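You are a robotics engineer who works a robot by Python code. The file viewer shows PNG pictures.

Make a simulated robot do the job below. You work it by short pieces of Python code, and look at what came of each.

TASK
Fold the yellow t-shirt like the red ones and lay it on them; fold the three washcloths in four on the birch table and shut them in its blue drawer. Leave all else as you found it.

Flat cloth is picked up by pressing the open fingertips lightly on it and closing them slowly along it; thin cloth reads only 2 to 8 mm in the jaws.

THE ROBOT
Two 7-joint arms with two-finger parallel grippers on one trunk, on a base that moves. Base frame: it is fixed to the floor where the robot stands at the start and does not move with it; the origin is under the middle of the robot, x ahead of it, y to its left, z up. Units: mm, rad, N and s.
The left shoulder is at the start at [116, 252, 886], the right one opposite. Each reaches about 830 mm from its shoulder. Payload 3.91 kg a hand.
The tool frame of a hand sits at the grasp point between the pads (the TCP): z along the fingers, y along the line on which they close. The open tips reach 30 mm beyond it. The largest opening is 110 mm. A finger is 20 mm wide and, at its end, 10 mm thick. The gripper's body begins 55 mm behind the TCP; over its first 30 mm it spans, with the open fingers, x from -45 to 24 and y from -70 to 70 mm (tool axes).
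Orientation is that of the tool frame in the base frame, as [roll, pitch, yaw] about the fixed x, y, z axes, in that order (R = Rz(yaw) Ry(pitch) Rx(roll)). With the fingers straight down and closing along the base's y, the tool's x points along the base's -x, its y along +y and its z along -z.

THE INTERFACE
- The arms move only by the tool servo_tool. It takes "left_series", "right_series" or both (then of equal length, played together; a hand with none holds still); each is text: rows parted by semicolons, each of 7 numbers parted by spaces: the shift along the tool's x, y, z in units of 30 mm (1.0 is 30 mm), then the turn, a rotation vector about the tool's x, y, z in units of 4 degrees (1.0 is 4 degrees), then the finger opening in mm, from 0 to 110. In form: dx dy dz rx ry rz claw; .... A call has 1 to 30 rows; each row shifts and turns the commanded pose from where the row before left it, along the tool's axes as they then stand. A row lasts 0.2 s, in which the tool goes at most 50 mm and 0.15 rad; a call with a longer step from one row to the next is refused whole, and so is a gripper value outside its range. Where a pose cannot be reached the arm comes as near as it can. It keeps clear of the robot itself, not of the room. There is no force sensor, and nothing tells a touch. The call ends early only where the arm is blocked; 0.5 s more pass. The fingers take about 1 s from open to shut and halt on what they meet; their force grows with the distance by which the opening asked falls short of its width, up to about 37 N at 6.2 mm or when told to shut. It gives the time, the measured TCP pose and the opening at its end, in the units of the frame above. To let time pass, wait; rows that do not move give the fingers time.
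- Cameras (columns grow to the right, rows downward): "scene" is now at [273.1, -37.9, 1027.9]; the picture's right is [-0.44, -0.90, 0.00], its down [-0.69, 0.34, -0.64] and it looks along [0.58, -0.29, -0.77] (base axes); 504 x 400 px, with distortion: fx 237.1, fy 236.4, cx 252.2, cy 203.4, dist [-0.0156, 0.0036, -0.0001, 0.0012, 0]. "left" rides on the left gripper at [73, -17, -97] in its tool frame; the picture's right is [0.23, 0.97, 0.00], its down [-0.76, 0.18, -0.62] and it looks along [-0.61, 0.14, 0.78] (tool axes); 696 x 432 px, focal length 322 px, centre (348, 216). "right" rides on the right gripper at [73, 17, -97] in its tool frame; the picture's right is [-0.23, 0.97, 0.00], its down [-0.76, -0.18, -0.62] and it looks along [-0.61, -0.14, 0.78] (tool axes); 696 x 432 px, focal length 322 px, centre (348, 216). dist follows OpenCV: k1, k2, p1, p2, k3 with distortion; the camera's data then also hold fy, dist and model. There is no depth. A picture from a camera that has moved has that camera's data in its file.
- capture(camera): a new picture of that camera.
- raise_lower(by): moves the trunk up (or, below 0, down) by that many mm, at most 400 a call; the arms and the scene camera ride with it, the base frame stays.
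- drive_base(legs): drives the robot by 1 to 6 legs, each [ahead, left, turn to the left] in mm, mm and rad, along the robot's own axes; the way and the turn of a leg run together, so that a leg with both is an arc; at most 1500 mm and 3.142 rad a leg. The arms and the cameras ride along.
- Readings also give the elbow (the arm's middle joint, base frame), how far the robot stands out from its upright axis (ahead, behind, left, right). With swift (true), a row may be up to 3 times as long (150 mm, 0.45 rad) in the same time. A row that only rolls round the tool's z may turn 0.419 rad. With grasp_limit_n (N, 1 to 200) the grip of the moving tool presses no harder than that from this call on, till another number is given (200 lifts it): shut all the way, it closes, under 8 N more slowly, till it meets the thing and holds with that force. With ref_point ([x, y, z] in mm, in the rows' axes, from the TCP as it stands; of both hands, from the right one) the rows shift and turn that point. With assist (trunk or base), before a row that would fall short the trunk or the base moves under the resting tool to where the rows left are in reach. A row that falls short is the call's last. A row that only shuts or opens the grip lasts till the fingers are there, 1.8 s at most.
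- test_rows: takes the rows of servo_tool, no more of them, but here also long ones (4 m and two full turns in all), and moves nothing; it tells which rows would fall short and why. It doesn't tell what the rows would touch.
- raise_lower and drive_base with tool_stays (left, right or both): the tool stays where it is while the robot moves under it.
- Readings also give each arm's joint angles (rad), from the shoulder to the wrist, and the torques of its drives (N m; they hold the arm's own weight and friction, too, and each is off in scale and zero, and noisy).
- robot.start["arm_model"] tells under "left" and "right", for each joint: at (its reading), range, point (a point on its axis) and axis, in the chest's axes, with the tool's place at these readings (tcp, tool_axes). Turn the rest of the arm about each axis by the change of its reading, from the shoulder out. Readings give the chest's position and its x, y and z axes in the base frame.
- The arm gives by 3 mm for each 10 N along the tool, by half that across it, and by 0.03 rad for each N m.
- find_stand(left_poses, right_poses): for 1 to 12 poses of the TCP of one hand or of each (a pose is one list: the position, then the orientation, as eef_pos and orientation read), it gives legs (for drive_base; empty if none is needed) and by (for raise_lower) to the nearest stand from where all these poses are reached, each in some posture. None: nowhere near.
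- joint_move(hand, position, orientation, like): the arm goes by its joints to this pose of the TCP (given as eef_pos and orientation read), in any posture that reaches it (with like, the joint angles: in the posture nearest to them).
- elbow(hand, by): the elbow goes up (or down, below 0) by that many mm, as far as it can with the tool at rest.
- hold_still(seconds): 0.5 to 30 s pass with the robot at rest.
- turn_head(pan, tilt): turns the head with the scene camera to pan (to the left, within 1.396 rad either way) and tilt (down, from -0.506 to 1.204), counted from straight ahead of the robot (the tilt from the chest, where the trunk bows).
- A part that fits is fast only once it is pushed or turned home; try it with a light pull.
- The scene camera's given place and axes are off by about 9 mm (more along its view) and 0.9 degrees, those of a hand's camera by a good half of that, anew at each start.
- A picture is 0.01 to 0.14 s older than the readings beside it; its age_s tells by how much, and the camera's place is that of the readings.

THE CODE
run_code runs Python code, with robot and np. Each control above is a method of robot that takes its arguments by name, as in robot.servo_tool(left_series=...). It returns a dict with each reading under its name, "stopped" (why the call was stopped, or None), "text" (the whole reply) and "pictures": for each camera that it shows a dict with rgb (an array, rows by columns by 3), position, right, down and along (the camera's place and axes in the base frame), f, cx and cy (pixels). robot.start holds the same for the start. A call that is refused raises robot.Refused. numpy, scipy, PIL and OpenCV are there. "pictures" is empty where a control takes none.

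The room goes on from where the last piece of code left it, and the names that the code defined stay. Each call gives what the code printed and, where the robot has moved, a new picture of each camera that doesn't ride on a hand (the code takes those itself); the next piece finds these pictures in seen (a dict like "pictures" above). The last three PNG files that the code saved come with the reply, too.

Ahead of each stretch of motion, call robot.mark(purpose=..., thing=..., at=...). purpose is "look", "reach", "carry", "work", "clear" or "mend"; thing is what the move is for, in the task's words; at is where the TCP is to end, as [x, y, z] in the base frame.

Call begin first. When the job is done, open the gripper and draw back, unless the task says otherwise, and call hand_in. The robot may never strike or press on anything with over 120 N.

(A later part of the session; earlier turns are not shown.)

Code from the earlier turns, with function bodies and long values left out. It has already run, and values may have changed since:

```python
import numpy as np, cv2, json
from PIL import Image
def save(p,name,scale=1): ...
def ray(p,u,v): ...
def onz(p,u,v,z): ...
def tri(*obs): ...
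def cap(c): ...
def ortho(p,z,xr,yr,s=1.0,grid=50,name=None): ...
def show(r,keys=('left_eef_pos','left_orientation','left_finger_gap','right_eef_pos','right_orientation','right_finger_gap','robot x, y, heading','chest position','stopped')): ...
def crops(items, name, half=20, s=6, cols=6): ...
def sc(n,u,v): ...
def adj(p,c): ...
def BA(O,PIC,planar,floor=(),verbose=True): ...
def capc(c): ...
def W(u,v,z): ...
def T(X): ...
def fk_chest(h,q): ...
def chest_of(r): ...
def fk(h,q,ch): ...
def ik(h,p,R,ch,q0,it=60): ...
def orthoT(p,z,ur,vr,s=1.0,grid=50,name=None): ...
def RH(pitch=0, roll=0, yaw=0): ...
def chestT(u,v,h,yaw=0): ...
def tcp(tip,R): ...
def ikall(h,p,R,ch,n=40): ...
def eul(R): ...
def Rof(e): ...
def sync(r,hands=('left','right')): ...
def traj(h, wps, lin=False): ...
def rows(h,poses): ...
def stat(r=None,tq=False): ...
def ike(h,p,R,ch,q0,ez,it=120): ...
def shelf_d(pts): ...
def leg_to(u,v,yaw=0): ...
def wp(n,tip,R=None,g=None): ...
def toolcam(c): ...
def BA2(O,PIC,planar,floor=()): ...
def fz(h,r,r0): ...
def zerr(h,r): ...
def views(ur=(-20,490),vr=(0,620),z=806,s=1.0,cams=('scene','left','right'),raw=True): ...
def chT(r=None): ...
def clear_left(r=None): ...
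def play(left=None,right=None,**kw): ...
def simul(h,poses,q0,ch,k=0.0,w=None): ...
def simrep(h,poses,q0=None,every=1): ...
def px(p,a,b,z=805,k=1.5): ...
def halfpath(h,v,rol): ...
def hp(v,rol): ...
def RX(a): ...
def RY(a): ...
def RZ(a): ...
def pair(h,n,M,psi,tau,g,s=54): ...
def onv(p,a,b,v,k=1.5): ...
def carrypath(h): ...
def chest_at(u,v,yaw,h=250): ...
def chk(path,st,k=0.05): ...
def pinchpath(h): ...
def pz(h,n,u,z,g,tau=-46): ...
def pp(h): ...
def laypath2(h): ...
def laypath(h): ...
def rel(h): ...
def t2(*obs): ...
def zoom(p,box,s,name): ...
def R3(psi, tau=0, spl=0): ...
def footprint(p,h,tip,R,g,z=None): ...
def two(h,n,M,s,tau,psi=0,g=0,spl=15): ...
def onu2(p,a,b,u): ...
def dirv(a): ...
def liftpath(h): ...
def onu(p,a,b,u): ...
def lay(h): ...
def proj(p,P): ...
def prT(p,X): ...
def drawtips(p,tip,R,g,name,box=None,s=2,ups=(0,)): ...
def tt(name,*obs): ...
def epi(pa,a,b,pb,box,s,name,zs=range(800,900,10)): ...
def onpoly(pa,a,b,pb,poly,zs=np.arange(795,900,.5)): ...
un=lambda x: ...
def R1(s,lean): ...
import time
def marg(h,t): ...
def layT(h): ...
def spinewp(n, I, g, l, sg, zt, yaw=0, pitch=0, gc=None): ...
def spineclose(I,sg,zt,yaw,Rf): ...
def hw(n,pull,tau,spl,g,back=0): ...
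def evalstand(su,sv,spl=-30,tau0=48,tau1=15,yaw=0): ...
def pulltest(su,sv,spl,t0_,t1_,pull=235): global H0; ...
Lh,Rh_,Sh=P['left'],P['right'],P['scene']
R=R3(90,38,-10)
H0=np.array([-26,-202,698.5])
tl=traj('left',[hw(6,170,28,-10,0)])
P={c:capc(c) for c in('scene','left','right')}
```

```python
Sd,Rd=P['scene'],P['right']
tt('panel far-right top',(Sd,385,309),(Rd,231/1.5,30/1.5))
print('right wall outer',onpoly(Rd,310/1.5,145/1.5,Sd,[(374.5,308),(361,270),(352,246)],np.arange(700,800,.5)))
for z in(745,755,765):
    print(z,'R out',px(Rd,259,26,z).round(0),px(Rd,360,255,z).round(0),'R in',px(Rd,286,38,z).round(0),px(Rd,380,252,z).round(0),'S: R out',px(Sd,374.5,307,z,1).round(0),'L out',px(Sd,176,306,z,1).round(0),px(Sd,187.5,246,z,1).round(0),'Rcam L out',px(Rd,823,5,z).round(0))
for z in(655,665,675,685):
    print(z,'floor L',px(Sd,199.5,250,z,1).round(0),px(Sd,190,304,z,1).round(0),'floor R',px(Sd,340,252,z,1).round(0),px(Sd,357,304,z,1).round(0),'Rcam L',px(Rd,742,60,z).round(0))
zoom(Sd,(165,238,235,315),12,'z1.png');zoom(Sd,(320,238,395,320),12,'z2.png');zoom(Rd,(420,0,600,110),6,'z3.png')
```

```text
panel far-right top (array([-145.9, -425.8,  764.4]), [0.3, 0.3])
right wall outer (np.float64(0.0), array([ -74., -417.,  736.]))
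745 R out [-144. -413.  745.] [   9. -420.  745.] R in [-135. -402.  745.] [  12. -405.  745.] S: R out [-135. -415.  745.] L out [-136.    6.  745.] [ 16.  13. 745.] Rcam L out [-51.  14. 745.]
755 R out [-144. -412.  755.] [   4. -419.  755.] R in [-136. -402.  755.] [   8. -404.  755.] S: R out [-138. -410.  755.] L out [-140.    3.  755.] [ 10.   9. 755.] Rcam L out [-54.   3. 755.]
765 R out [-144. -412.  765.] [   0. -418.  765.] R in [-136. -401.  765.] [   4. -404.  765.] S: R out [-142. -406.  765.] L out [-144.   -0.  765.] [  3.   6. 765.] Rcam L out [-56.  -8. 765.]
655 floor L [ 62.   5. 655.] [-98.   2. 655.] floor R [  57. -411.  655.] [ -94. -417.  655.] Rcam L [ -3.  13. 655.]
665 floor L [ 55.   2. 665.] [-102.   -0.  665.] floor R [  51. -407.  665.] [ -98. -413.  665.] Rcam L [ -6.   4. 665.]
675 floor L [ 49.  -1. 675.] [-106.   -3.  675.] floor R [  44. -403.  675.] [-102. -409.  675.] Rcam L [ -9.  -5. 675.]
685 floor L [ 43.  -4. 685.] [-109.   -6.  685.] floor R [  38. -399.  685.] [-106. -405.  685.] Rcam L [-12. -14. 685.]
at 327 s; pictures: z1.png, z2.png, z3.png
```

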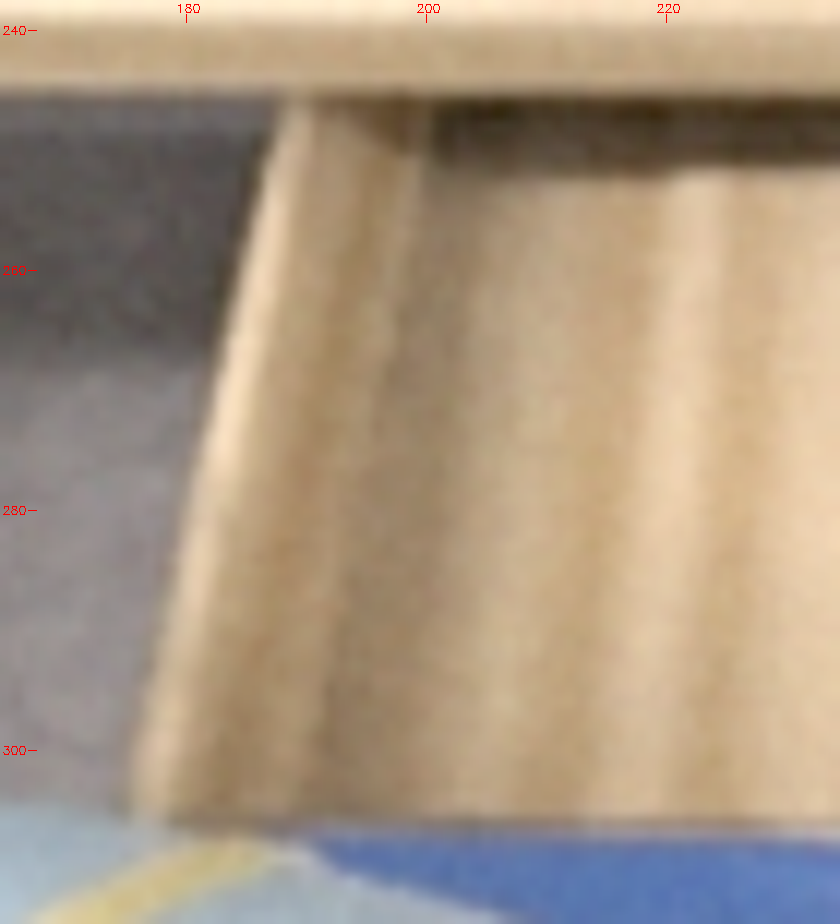

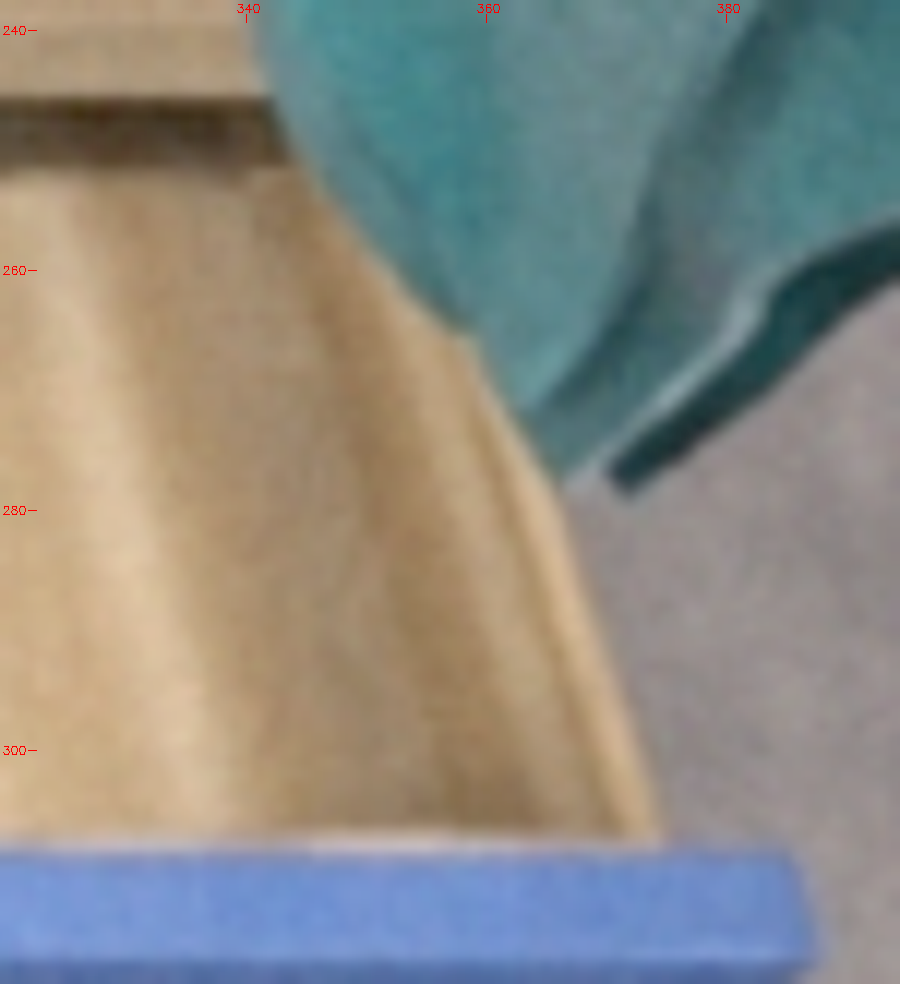

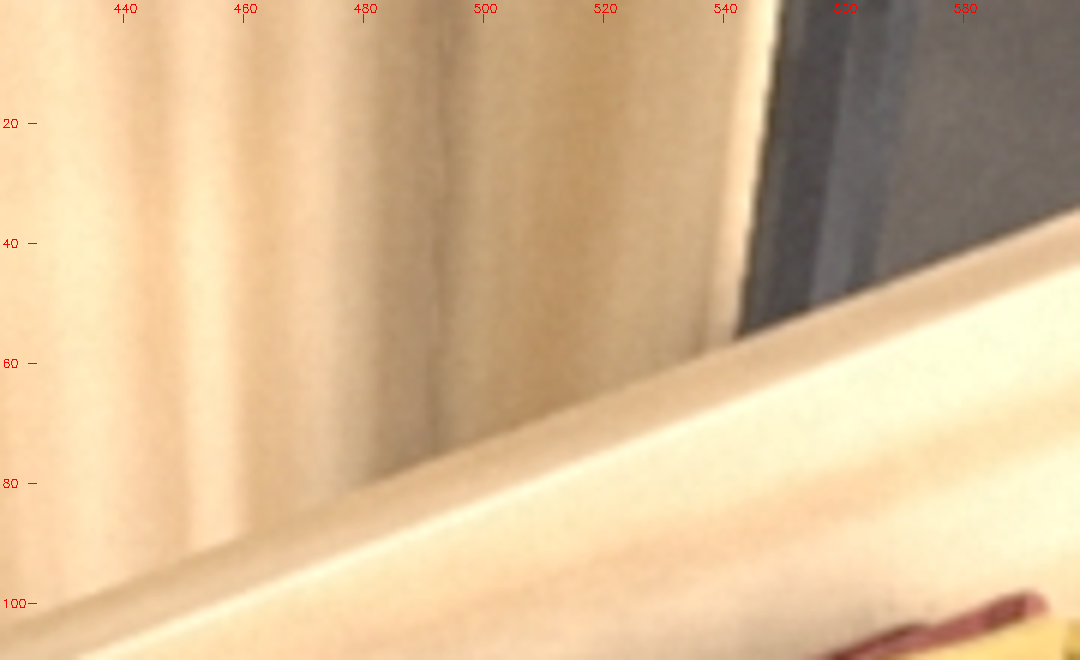

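```python
tl=traj('left',[hw(5,240,24,-10,0)])
robot.mark(purpose='work',thing='blue drawer',at=[float(x) for x in tl[-1][0]])
play(tl,None)
P={c:capc(c) for c in('scene','right')}
save(P['right'],'right.png',1.5);zoom(P['scene'],(140,150,440,400),3.5,'z1.png')
```

```text
left tip(T) [-259.2 -205.   687.1] err [ 1.2 -0.4  0.1] rot err 0.02 gap 9.7 q [ 1.48  0.16 -1.97  2.17 -2.79  1.62  0.53] elb [-204.  106.  910.] 
right tip(T) [ -70.9 -359.9  990.2] err [-0.9 -0.1  0.2] rot err 0.004 gap 8.6 q [ 1.93  0.92 -1.11  1.95  1.81 -1.59  1.05] elb [-247. -673. 1088.] 
t 328.6 stopped None
at 329 s; pictures: scene, right.png, z1.png
```

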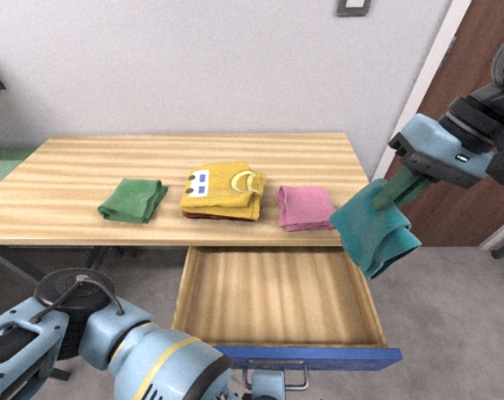

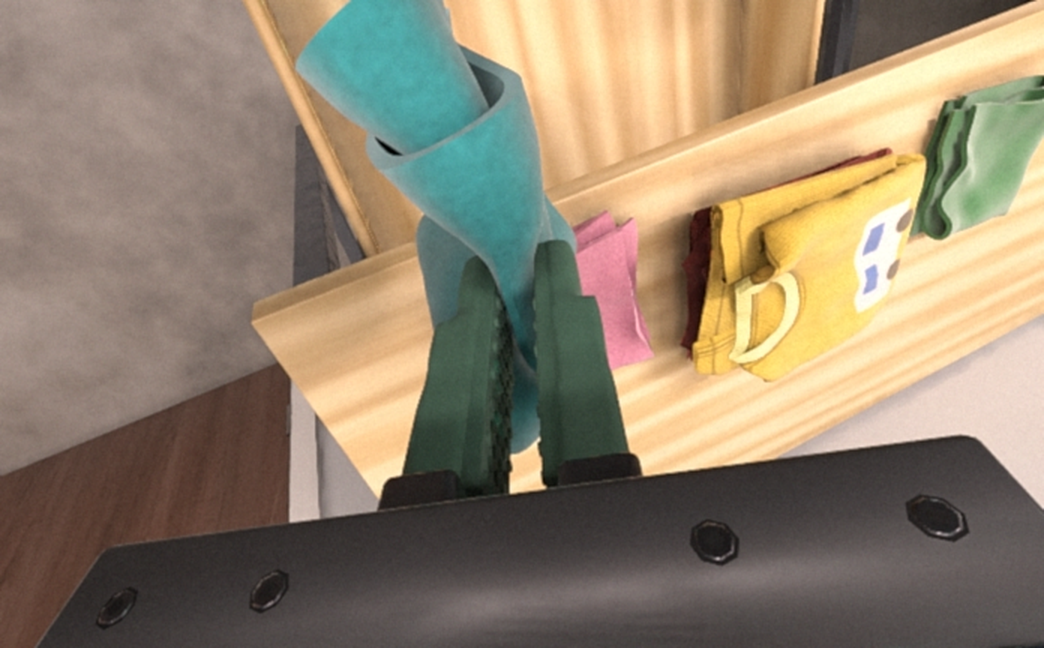

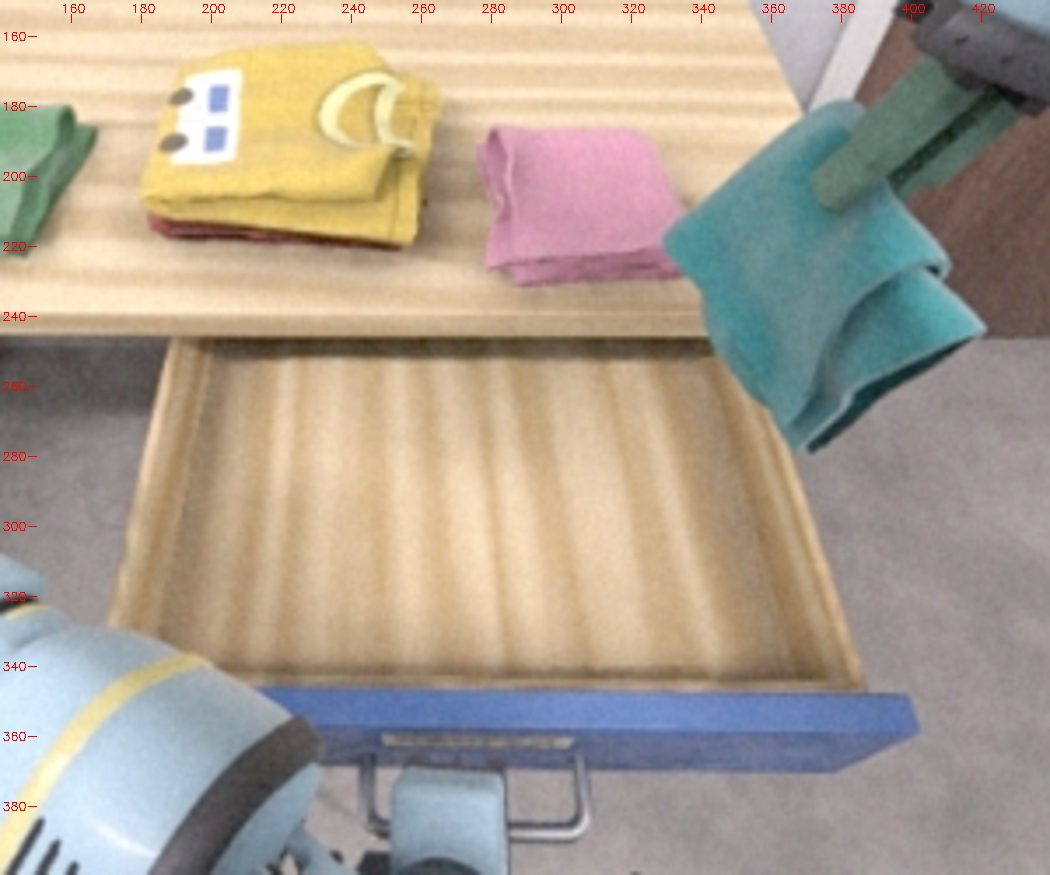

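```python
def RG(l,p=14,yaw=-6): return RZ(yaw)@RH(p,-l,180)
wl=[hw(1,240,24,-10,26),hw(1,240,24,-10,26),hw(3,240,20,-12,26,62),wp(5,(-225,-70,860),R3(110,10,-18),34),wp(5,(-40,130,900),R3(150,14,-18),40),wp(5,(112,236,868),RG(20),44)]
wr=[(4,None,None,0),wp(8,(-100,-300,945),RH(0,24,0),0),wp(8,(-108,-226,815),RH(0,25,0),0)]
tl=traj('left',wl);tr=traj('right',wr)
simrep('left',tl);simrep('right',tr);play(tl,tr,test=True)
```

```text
shelf [678, 678, 675, 669, 660, 642, 615, 582, 553, 534, 526, 528, 534, 533, 519, 503, 483, 449, 402, 351]
left end q [ 1.77  0.85 -1.09  1.01 -1.53  1.42  0.02] elb [-241.  314. 1048.] min elbow z 911 max err 44.5 min margin [1.2  0.56 0.6  0.   0.09 0.28 2.42]
right end q [ 1.65  0.67 -1.35  2.03  1.36 -1.24  1.3 ] elb [-214. -608.  996.] min elbow z 996 max err 0.0 min margin [1.03 1.07 1.21 0.41 1.05 0.42 1.7 ]
left hand would fall short: row 8, 9, 10, 11 (row 8: joint 4 at its end (1 is at the shoulder); short by 31.0 mm and 0.07 rad; another posture of the arm reaches the last pose; with assist the robot looks for a place from which the rows are in reach)
at 329 s; pictures: scene
```

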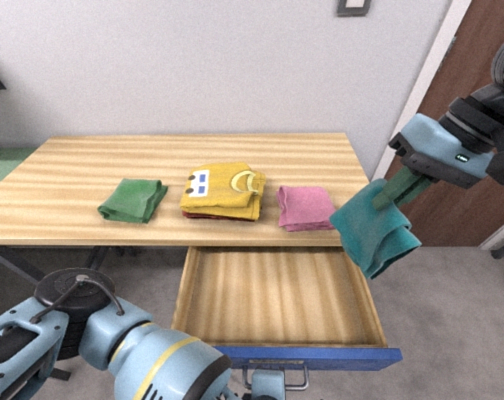

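```python
wl=[hw(1,240,24,-10,26),hw(1,240,24,-10,26),hw(2,240,16,-10,26,42),wp(2,(-262,-195,797),R3(92,6,-8),28),wp(3,(-160,-150,850),R3(108,5,-12),34),wp(5,(-10,90,915),R3(145,12,-18),40),wp(5,(112,236,868),RG(20),44)]
tl=traj('left',wl)
o=simrep('left',tl);play(tl,tr,test=True)
print([T(x[0]+x[1][:,2]*30).round(0).tolist() for x in tl])
```

```text
shelf [678, 678, 671, 660, 649, 641, 625, 599, 577, 556, 535, 523, 521, 514, 499, 481, 450, 404, 351]
left end q [ 1.72  0.84 -0.98  1.01 -1.59  1.46  0.02] elb [-241.  310. 1039.] min elbow z 911 max err 0.0 min margin [1.22 0.56 0.6  0.22 0.09 0.29 2.48]
every row is in reach
[[-261.0, -204.0, 687.0], [-261.0, -204.0, 687.0], [-267.0, -201.0, 700.0], [-274.0, -197.0, 726.0], [-272.0, -196.0, 762.0], [-262.0, -195.0, 797.0], [-237.0, -188.0, 818.0], [-197.0, -172.0, 835.0], [-160.0, -150.0, 850.0], [-129.0, -117.0, 866.0], [-98.0, -67.0, 884.0], [-67.0, -11.0, 899.0], [-38.0, 44.0, 911.0], [-10.0, 90.0, 915.0], [16.0, 126.0, 913.0], [41.0, 159.0, 908.0], [66.0, 189.0, 899.0], [89.0, 214.0, 885.0], [112.0, 236.0, 868.0]]
at 329 s; pictures: scene
```

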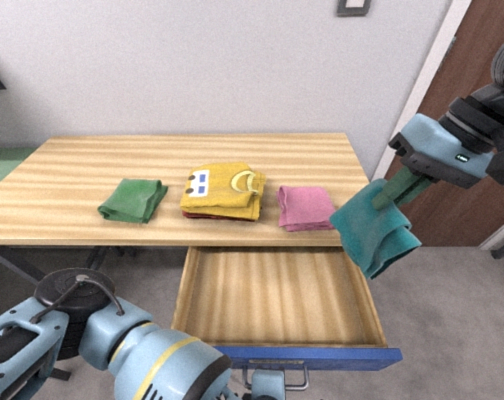

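```python
robot.mark(purpose='carry',thing='teal washcloth',at=[float(x) for x in tr[-1][0]])
play(tl,tr)
time.sleep(.5)
P={c:capc(c) for c in('scene','left','right')}
save(P['left'],'left.png',1.5);save(P['right'],'right.png',1.5);zoom(P['scene'],(140,150,440,400),3.5,'z1.png')
```

```text
left tip(T) [112.3 236.6 868.2] err [0.2 0.5 0.2] rot err 0.003 gap 43.7 q [ 1.71  0.83 -0.95  1.01 -1.62  1.48  0.02] elb [-240.  309. 1035.] 
right tip(T) [-109.  -225.2  814.9] err [-1.   0.7 -0.1] rot err 0.001 gap 8.6 q [ 1.63  0.67 -1.34  2.04  1.35 -1.25  1.3 ] elb [-215. -607.  992.] 
t 334.1 stopped None
at 336 s; pictures: scene, left.png, right.png, z1.png
```

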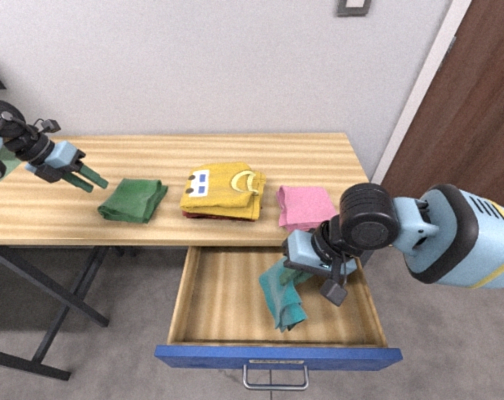

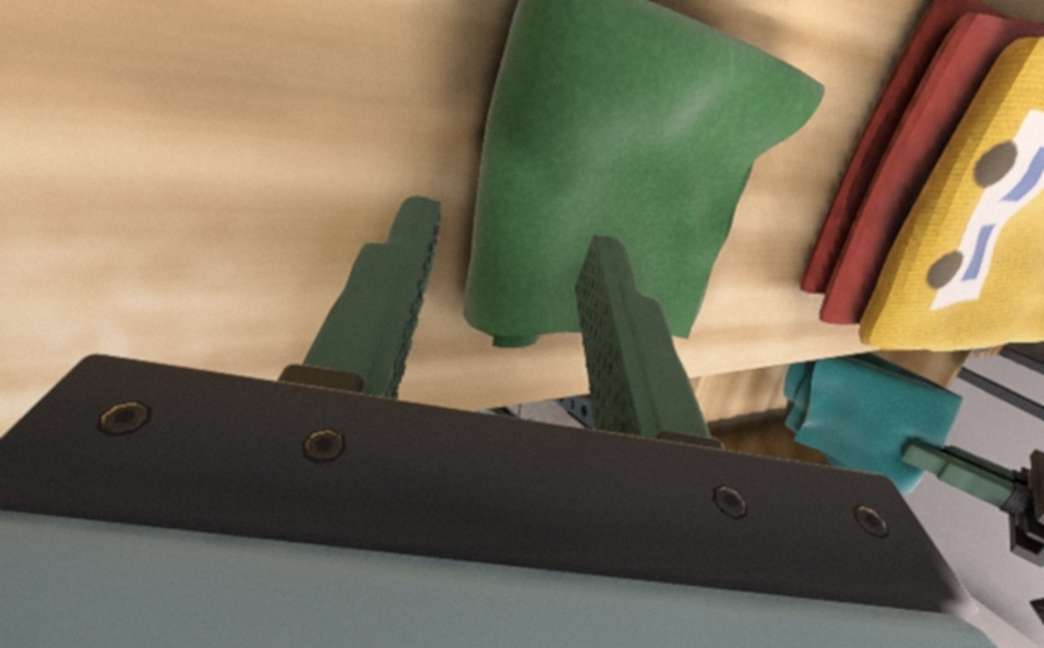

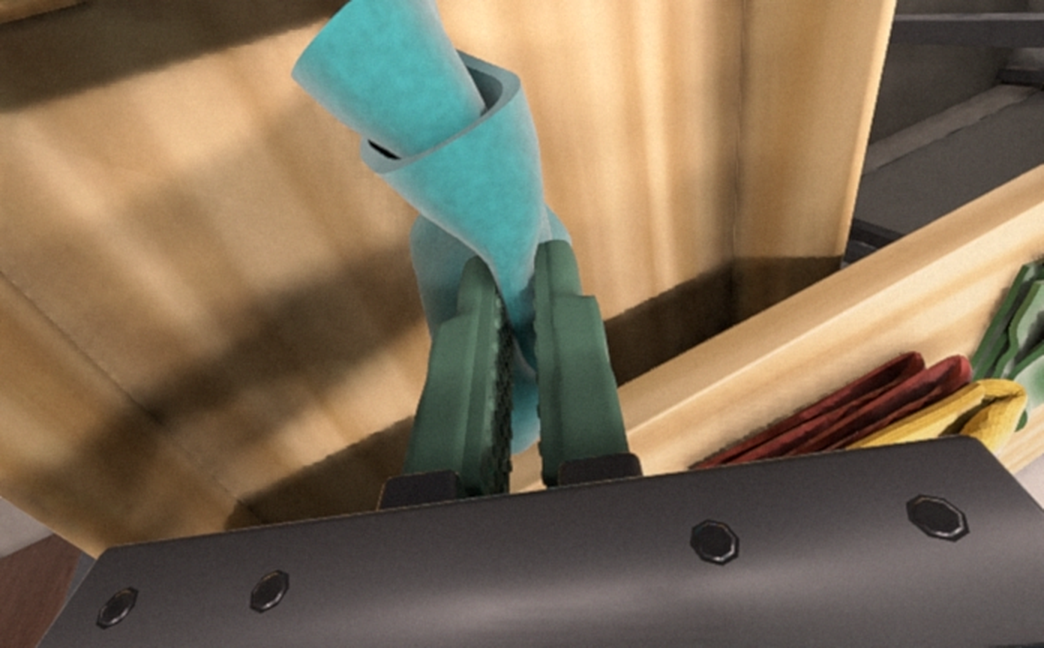

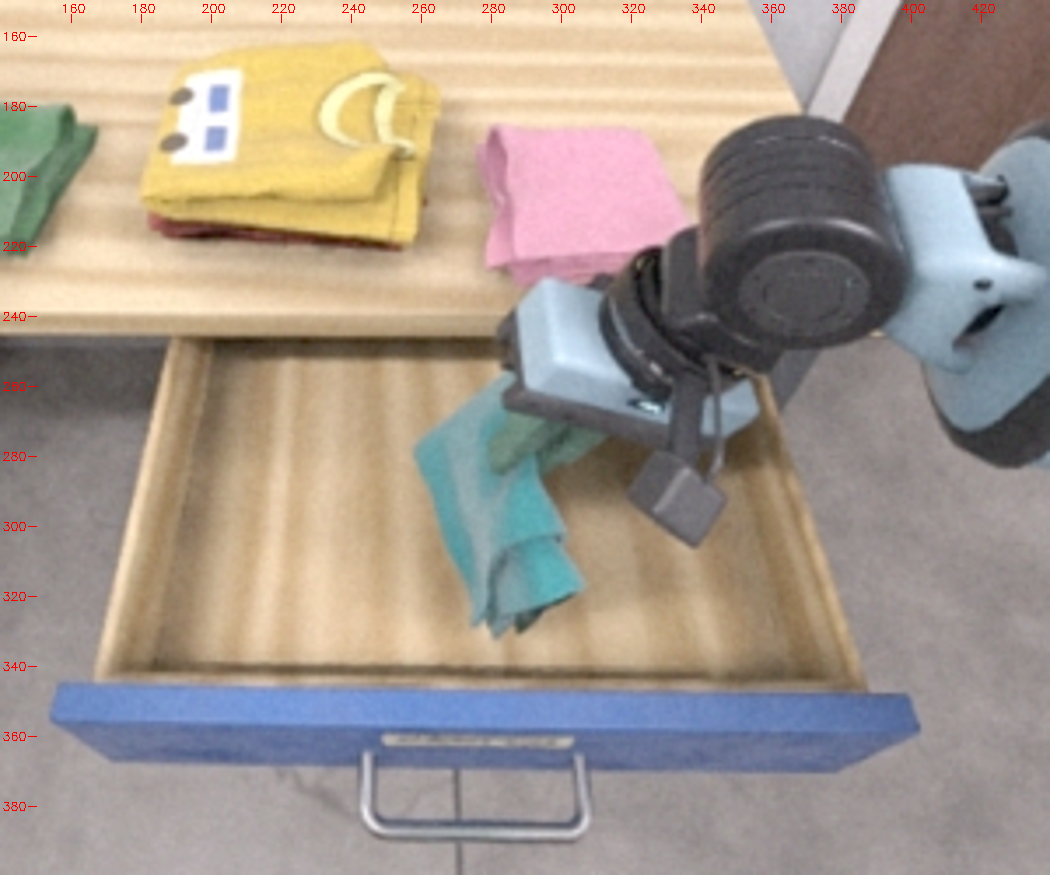

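```python
Rd2=P['right']
for z in(660,665,670,675,680):
    print(z,'R',px(Rd2,5,274,z).round(0),px(Rd2,238,498,z).round(0),'L',px(Rd2,742,20,z).round(0),px(Rd2,733,250,z).round(0),'earlier L',px(Rd,739,60,z).round(0))
for z in(745,750,755,760): print(z,'L top outer',px(Rd2,892,10,z).round(0),px(Rd2,846,250,z).round(0),'earlier',px(Rd,820,5,z).round(0))
Lg=P['left']
for z in(812,820):
    print(z,'spine',[px(Lg,a,b,z).round(0) for a,b in((516,5),(482,160),(464,312))],'near',px(Lg,690,336,z).round(0),'far',px(Lg,823,90,z).round(0))
Image.fromarray(np.hstack([orthoT(P['scene'],815,(0,230),(60,290),2),orthoT(Lg,815,(0,230),(60,290),2)])).save('o1.png')
```

```text
660 R [-123. -411.  660.] [  58. -412.  660.] L [-118.    4.  660.] [ 51.   5. 660.] earlier L [ -5.   5. 660.]
665 R [-124. -408.  665.] [  53. -409.  665.] L [-119.   -1.  665.] [ 47.   0. 665.] earlier L [ -7.   0. 665.]
670 R [-126. -406.  670.] [  49. -406.  670.] L [-120.   -6.  670.] [ 42.  -5. 670.] earlier L [ -8.  -4. 670.]
675 R [-127. -403.  675.] [  44. -403.  675.] L [-121.  -11.  675.] [ 38. -10. 675.] earlier L [-10.  -9. 675.]
680 R [-128. -400.  680.] [  40. -400.  680.] L [-122.  -16.  680.] [ 34. -14. 680.] earlier L [-12. -13. 680.]
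745 L top outer [-119.   17.  745.] [ 21.  20. 745.] earlier [-52.  11. 745.]
750 L top outer [-120.    9.  750.] [ 16.  12. 750.] earlier [-53.   6. 750.]
755 L top outer [-122.    2.  755.] [ 10.   4. 755.] earlier [-54.  -0. 755.]
760 L top outer [-124.   -6.  760.] [  5.  -3. 760.] earlier [-56.  -6. 760.]
812 spine [array([181., 222., 812.]), array([129., 229., 812.]), array([ 64., 232., 812.])] near [ 39.  94. 812.] far [173.  59. 812.]
820 spine [array([180., 225., 820.]), array([130., 232., 820.]), array([ 68., 234., 820.])] near [ 44. 102. 820.] far [172.  69. 820.]
at 336 s; pictures: o1.png
```

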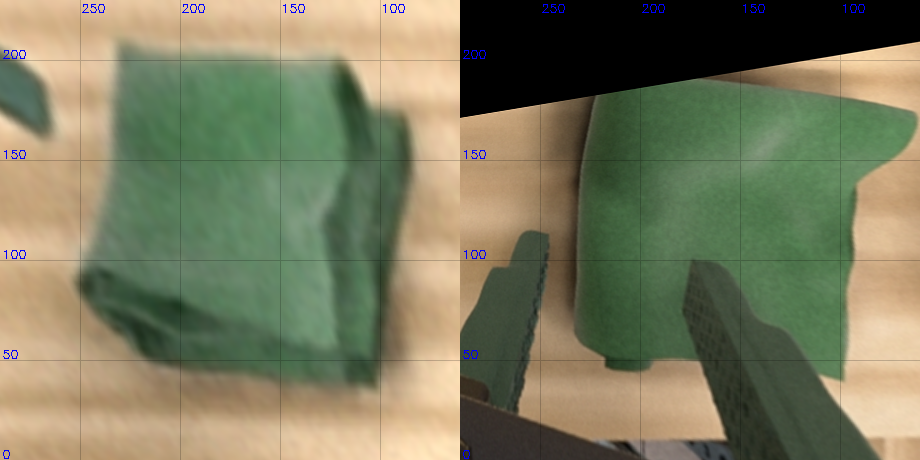

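```python
wr=[wp(1,(-108,-238,790),RH(0,25,0),0),wp(2,(-108,-275,765),RH(0,25,0),0),wp(2,(-108,-316,734),RH(0,22,0),0),wp(2,(-108,-338,702),RH(0,15,0),0),wp(2,(-108,-343,688),RH(0,10,0),0)]
tr=traj('right',wr)
IG=np.array([120,195.]);ztG=805.
t0=spinewp(0,IG,44,18,-1,ztG,-5);print(t0)
tl=traj('left',[wp(4,t0+[-2,5,28],RG(19,14,-5),44),wp(4,t0,RG(18,14,-5),44)])
play(tl,tr,test=True)
robot.mark(purpose='carry',thing='teal washcloth',at=[float(x) for x in tr[-1][0]])
play(tl,tr)
P={c:capc(c) for c in('scene','left','right')}
save(P['left'],'left.png',1.5);save(P['right'],'right.png',1.5);zoom(P['scene'],(140,150,440,400),3.5,'z1.png')
```

```text
[121.82358082 215.8436241  814.88854382]
every row is in reach
left tip(T) [121.4 216.1 818.1] err [-0.7  0.3  3.1] rot err 0.008 gap 43.4 q [ 1.65  0.78 -0.98  1.   -1.67  1.37  0.05] elb [-235.  297. 1013.] 
right tip(T) [-108.7 -342.7  689. ] err [-0.7  0.1  1. ] rot err 0.004 gap 8.6 q [ 1.52  0.81 -1.5   1.92  1.16 -1.23  1.13] elb [-255. -645.  974.] 
t 337.9 stopped None
at 338 s; pictures: scene, left.png, right.png, z1.png
```

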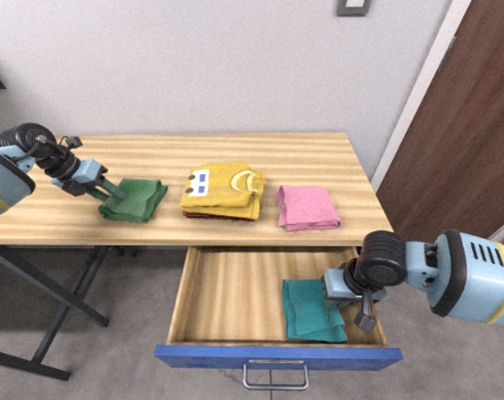

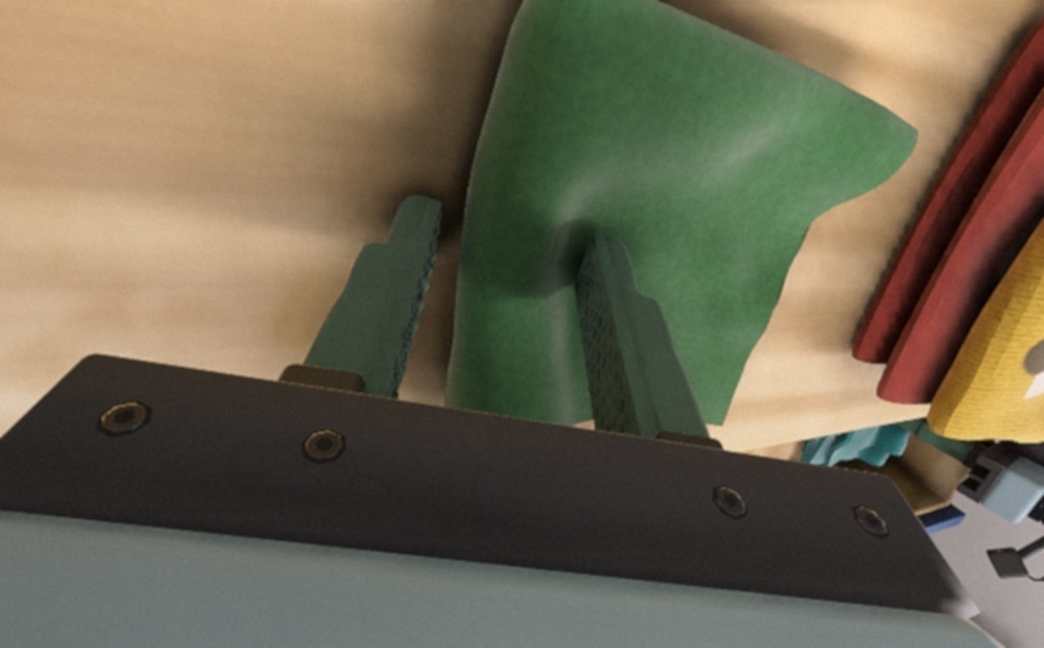

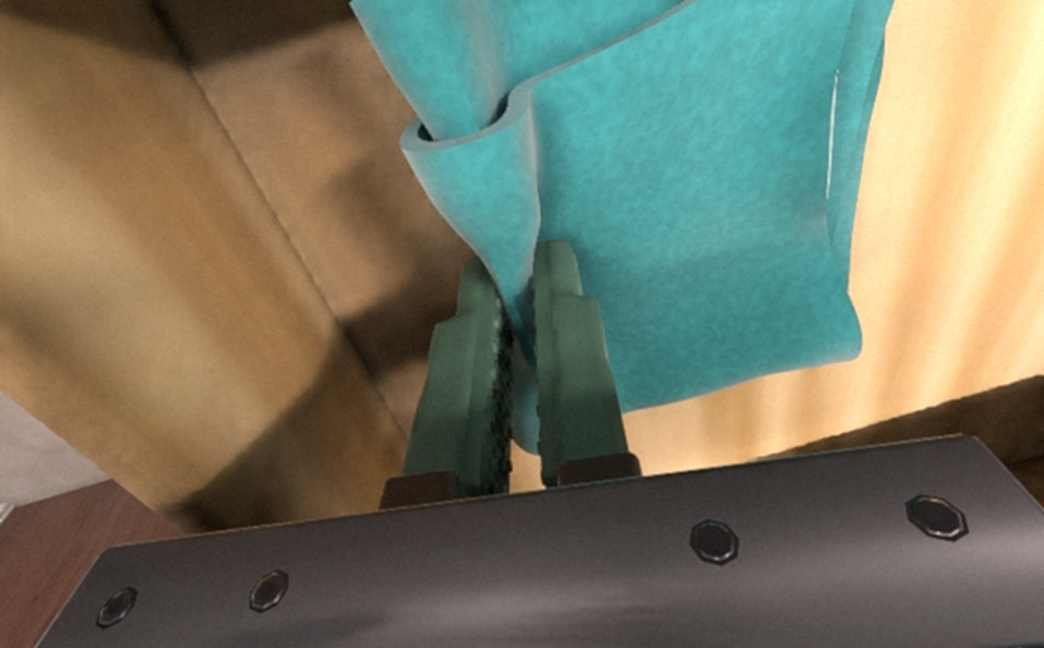

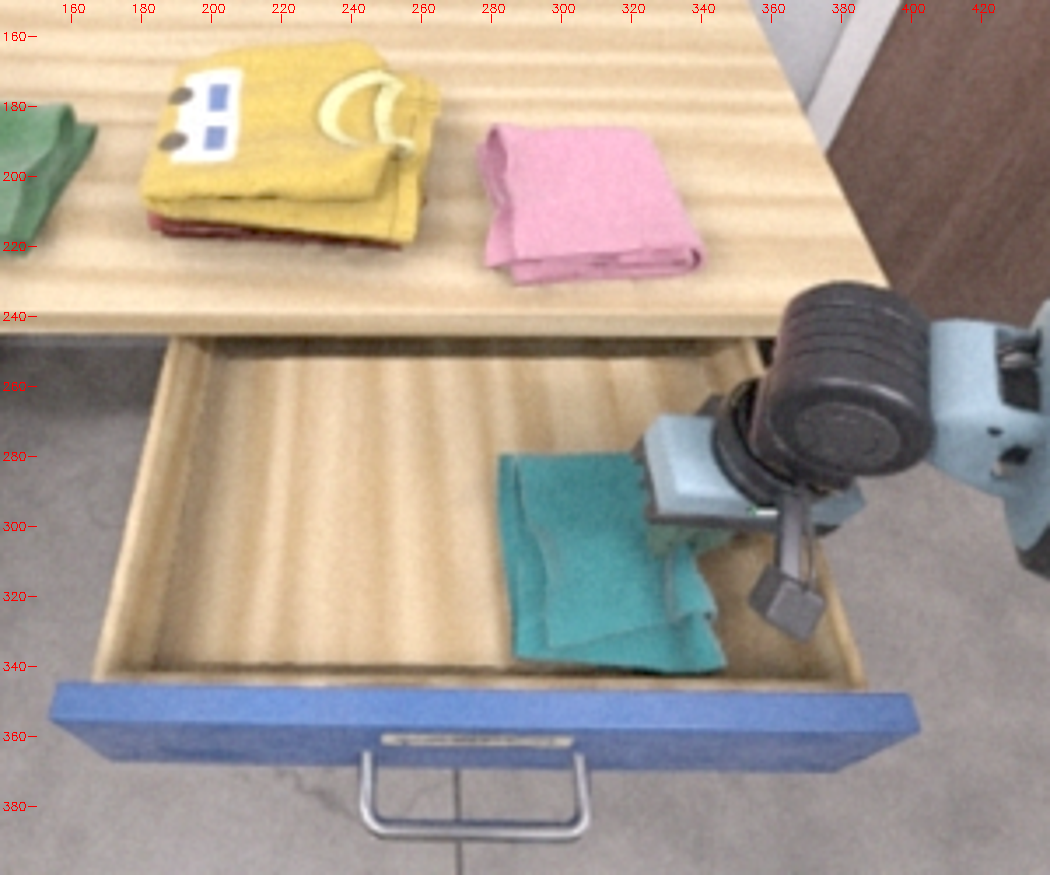

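```python
def RP(l,p=10,yaw=8): return RZ(yaw)@RH(p,l,0)
wr=[wp(2,(-108,-352,693),RH(0,10,0),36),wp(2,(-108,-360,730),RH(0,12,0),38),wp(3,(-95,-368,835),RH(2,15,2),42),wp(3,(5,-370,885),RP(18,7,6),44),wp(3,(92,-368,872),RP(20),44)]
tr=traj('right',wr)
tl=traj('left',spineclose(IG,-1,ztG+1.5,-5,lambda l:RG(l,14,-5)),True)
play(tl,tr,test=True)
print([T(x[0]+x[1][:,2]*30).round(0).tolist() for x in tr])
robot.mark(purpose='reach',thing='green and pink washcloths',at=[float(x) for x in tr[-1][0]])
play(tl,tr)
P={c:capc(c) for c in('scene','left','right')}
save(P['left'],'left.png',1.5);save(P['right'],'right.png',1.5);zoom(P['scene'],(140,150,440,400),3.5,'z1.png')
```

```text
every row is in reach
[[-108.0, -347.0, 689.0], [-108.0, -352.0, 693.0], [-108.0, -356.0, 707.0], [-108.0, -360.0, 730.0], [-106.0, -363.0, 763.0], [-102.0, -367.0, 803.0], [-95.0, -368.0, 835.0], [-72.0, -368.0, 858.0], [-33.0, -369.0, 877.0], [5.0, -370.0, 885.0], [35.0, -370.0, 885.0], [64.0, -369.0, 881.0], [92.0, -368.0, 872.0]]
left tip(T) [120.7 204.7 818.4] err [-0.2  0.9  1.1] rot err 0.006 gap 11.8 q [ 1.62  0.69 -0.83  0.68 -1.4   1.46 -0.2 ] elb [-221.  274. 1006.] 
right tip(T) [  91.5 -367.5  872.7] err [-0.5  0.4  0.6] rot err 0.007 gap 44.4 q [ 1.82  0.67 -1.23  1.36  1.55 -1.37  0.52] elb [-198. -607. 1045.] 
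t 341.0 stopped None
at 341 s; pictures: scene, left.png, right.png, z1.png
```

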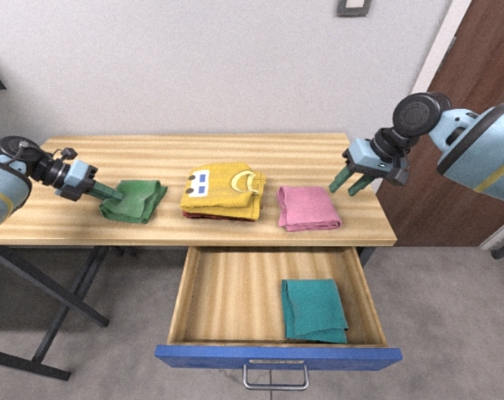

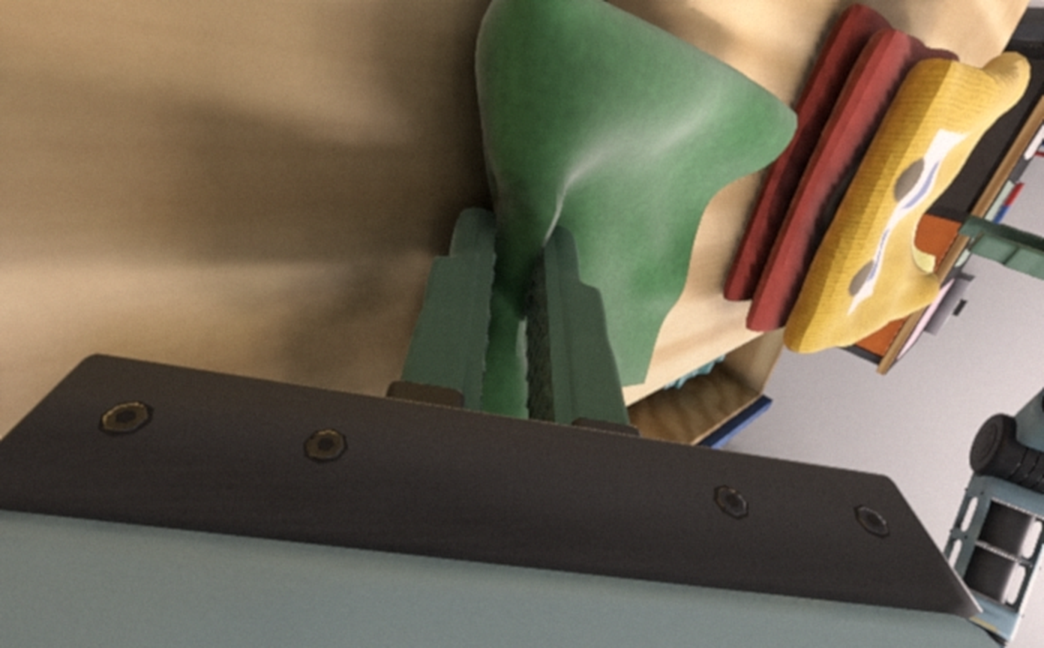

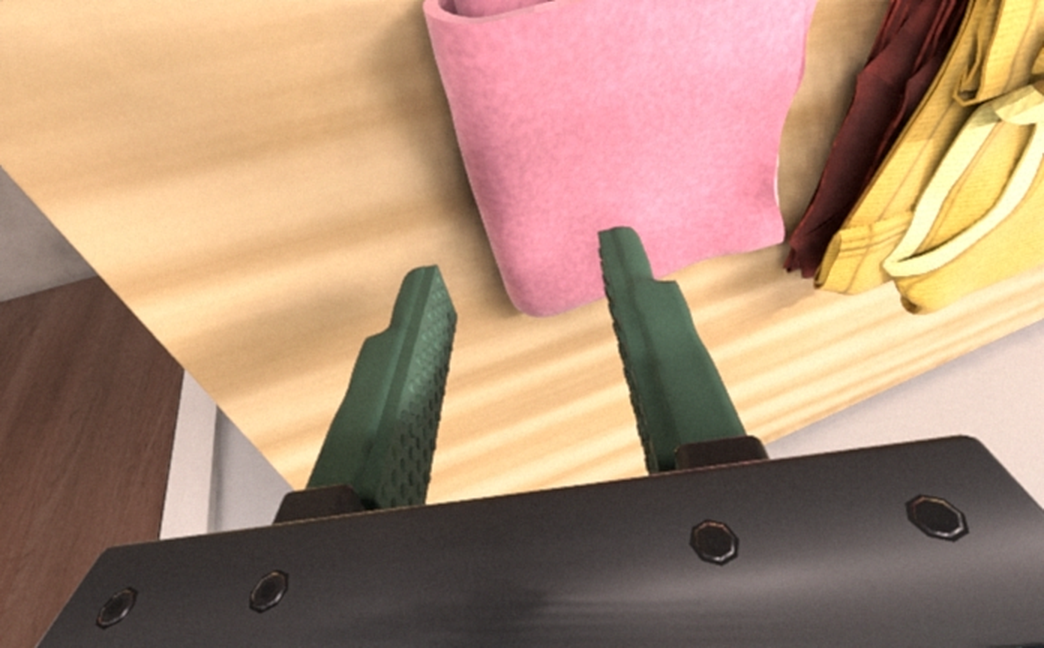

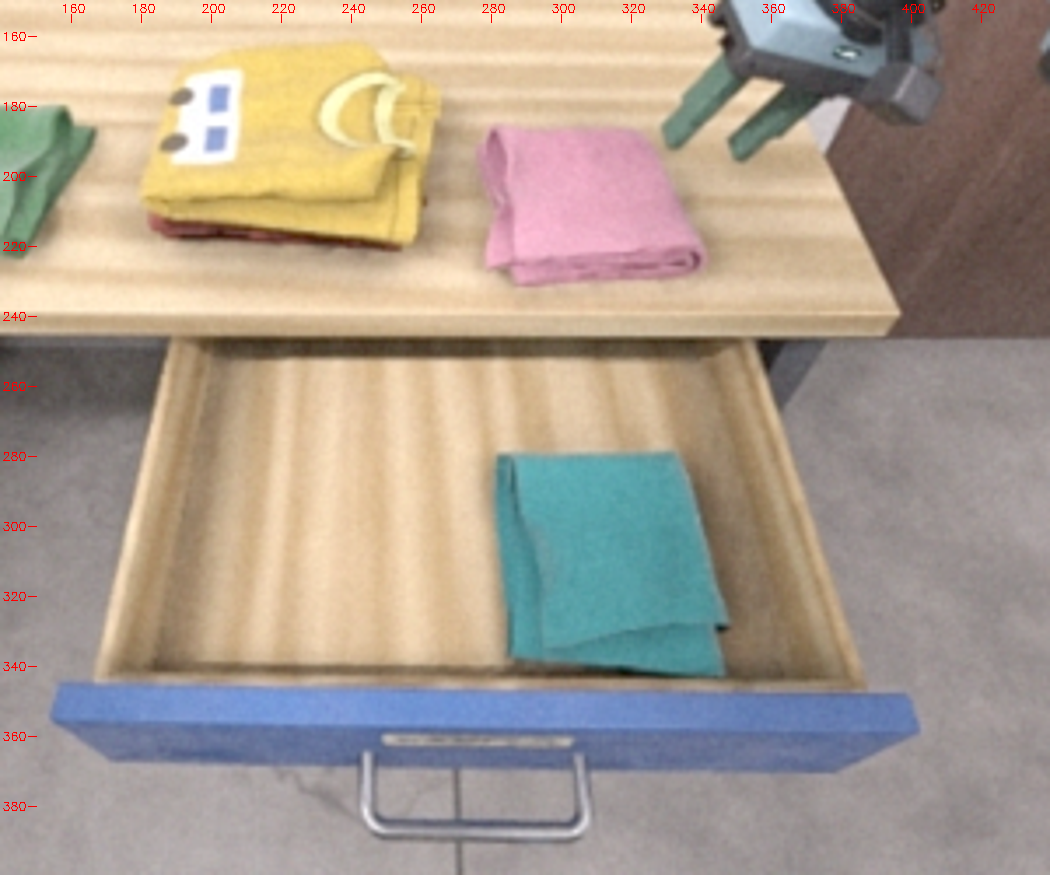

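```python
Rp_=P['right']
for z in(812,818): print(z,[px(Rp_,a,b,z).round(0) for a,b in((423,8),(462,170),(515,305))])
Image.fromarray(np.hstack([orthoT(P['scene'],815,(-10,200),(-400,-190),2),orthoT(Rp_,815,(-10,200),(-400,-190),2),orthoT(P['scene'],685,(-215,-5),(-410,-200),2)])).save('o1.png')
wl=[wp(3,(119,200,865),RG(39,14,-5),0),wp(3,(95,192,945),RG(33,12,-4),0),wp(4,(-50,95,965),RG(27,10,-2),0),wp(4,(-108,-70,925),RG(25,8,0),0),wp(4,(-112,-196,815),RG(25,8,0),0)]
wl2=[wp(1,(-112,-184,790),RG(25,8,0),0),wp(2,(-112,-147,765),RG(25,8,0),0),wp(2,(-112,-106,734),RG(21,8,0),0),wp(2,(-112,-84,703),RG(12,8,0),0),wp(2,(-112,-79,690),RG(6,8,0),0)]
tl=traj('left',wl+wl2);simrep('left',tl);play(tl,None,test=True)
```

```text
812 [array([  33., -369.,  812.]), array([  85., -367.,  812.]), array([ 159., -354.,  812.])]
818 [array([  32., -370.,  818.]), array([  82., -368.,  818.]), array([ 153., -356.,  818.])]
shelf [337, 334, 331, 332, 341, 354, 378, 420, 464, 494, 507, 520, 528, 530, 541, 562, 584, 597, 597, 592, 587, 583, 581, 583, 585, 588, 591]
left end q [ 1.43  0.58 -1.44  1.95 -2.28  1.41  1.36] elb [-237.  237.  931.] min elbow z 931 max err 0.0 min margin [1.22 0.83 1.12 0.29 0.58 0.41 1.5 ]
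every row is in reach
at 341 s; pictures: scene, o1.png
```

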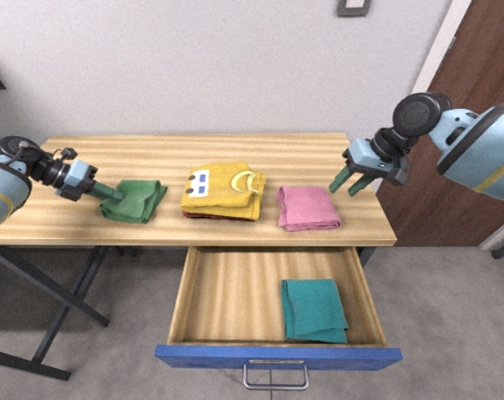

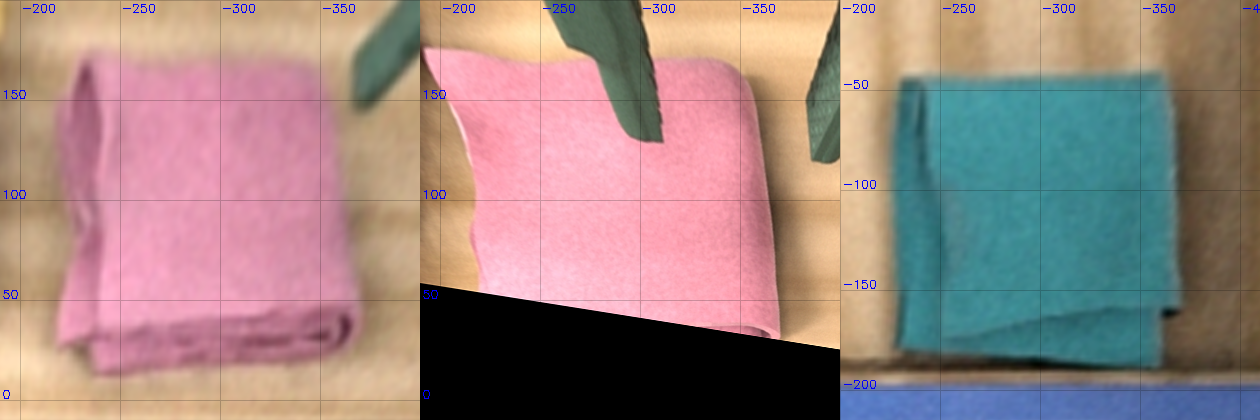

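```python
IP=np.array([98,-330.]);ztP=803.7
t0=spinewp(0,IP,44,18,1,ztP,6);print(t0)
tr=traj('right',[wp(4,t0+[-1,-6,28],RP(19,10,6),44),wp(4,t0,RP(18,10,6),44)])
tl=traj('left',wl)
robot.mark(purpose='carry',thing='green washcloth',at=[float(x) for x in tl[-1][0]])
play(tl,tr)
time.sleep(.4)
P={c:capc(c) for c in('scene','left','right')}
save(P['left'],'left.png',1.5);save(P['right'],'right.png',1.5);zoom(P['scene'],(140,150,440,400),3.5,'z1.png')
```

```text
[ 100.18707447 -350.80862364  813.58854382]
left tip(T) [-112.7 -196.4  814.4] err [-0.7 -0.3 -0.6] rot err 0.005 gap 11.2 q [ 1.54  0.44 -1.29  2.03 -2.1   1.36  1.5 ] elb [-200.  195.  952.] 
right tip(T) [  99.9 -350.4  815.3] err [-0.3  0.4  1.7] rot err 0.002 gap 44.3 q [ 1.77  0.6  -1.3   1.3   1.47 -1.27  0.56] elb [-190. -588. 1024.] 
t 345.2 stopped None
at 347 s; pictures: scene, left.png, right.png, z1.png
```

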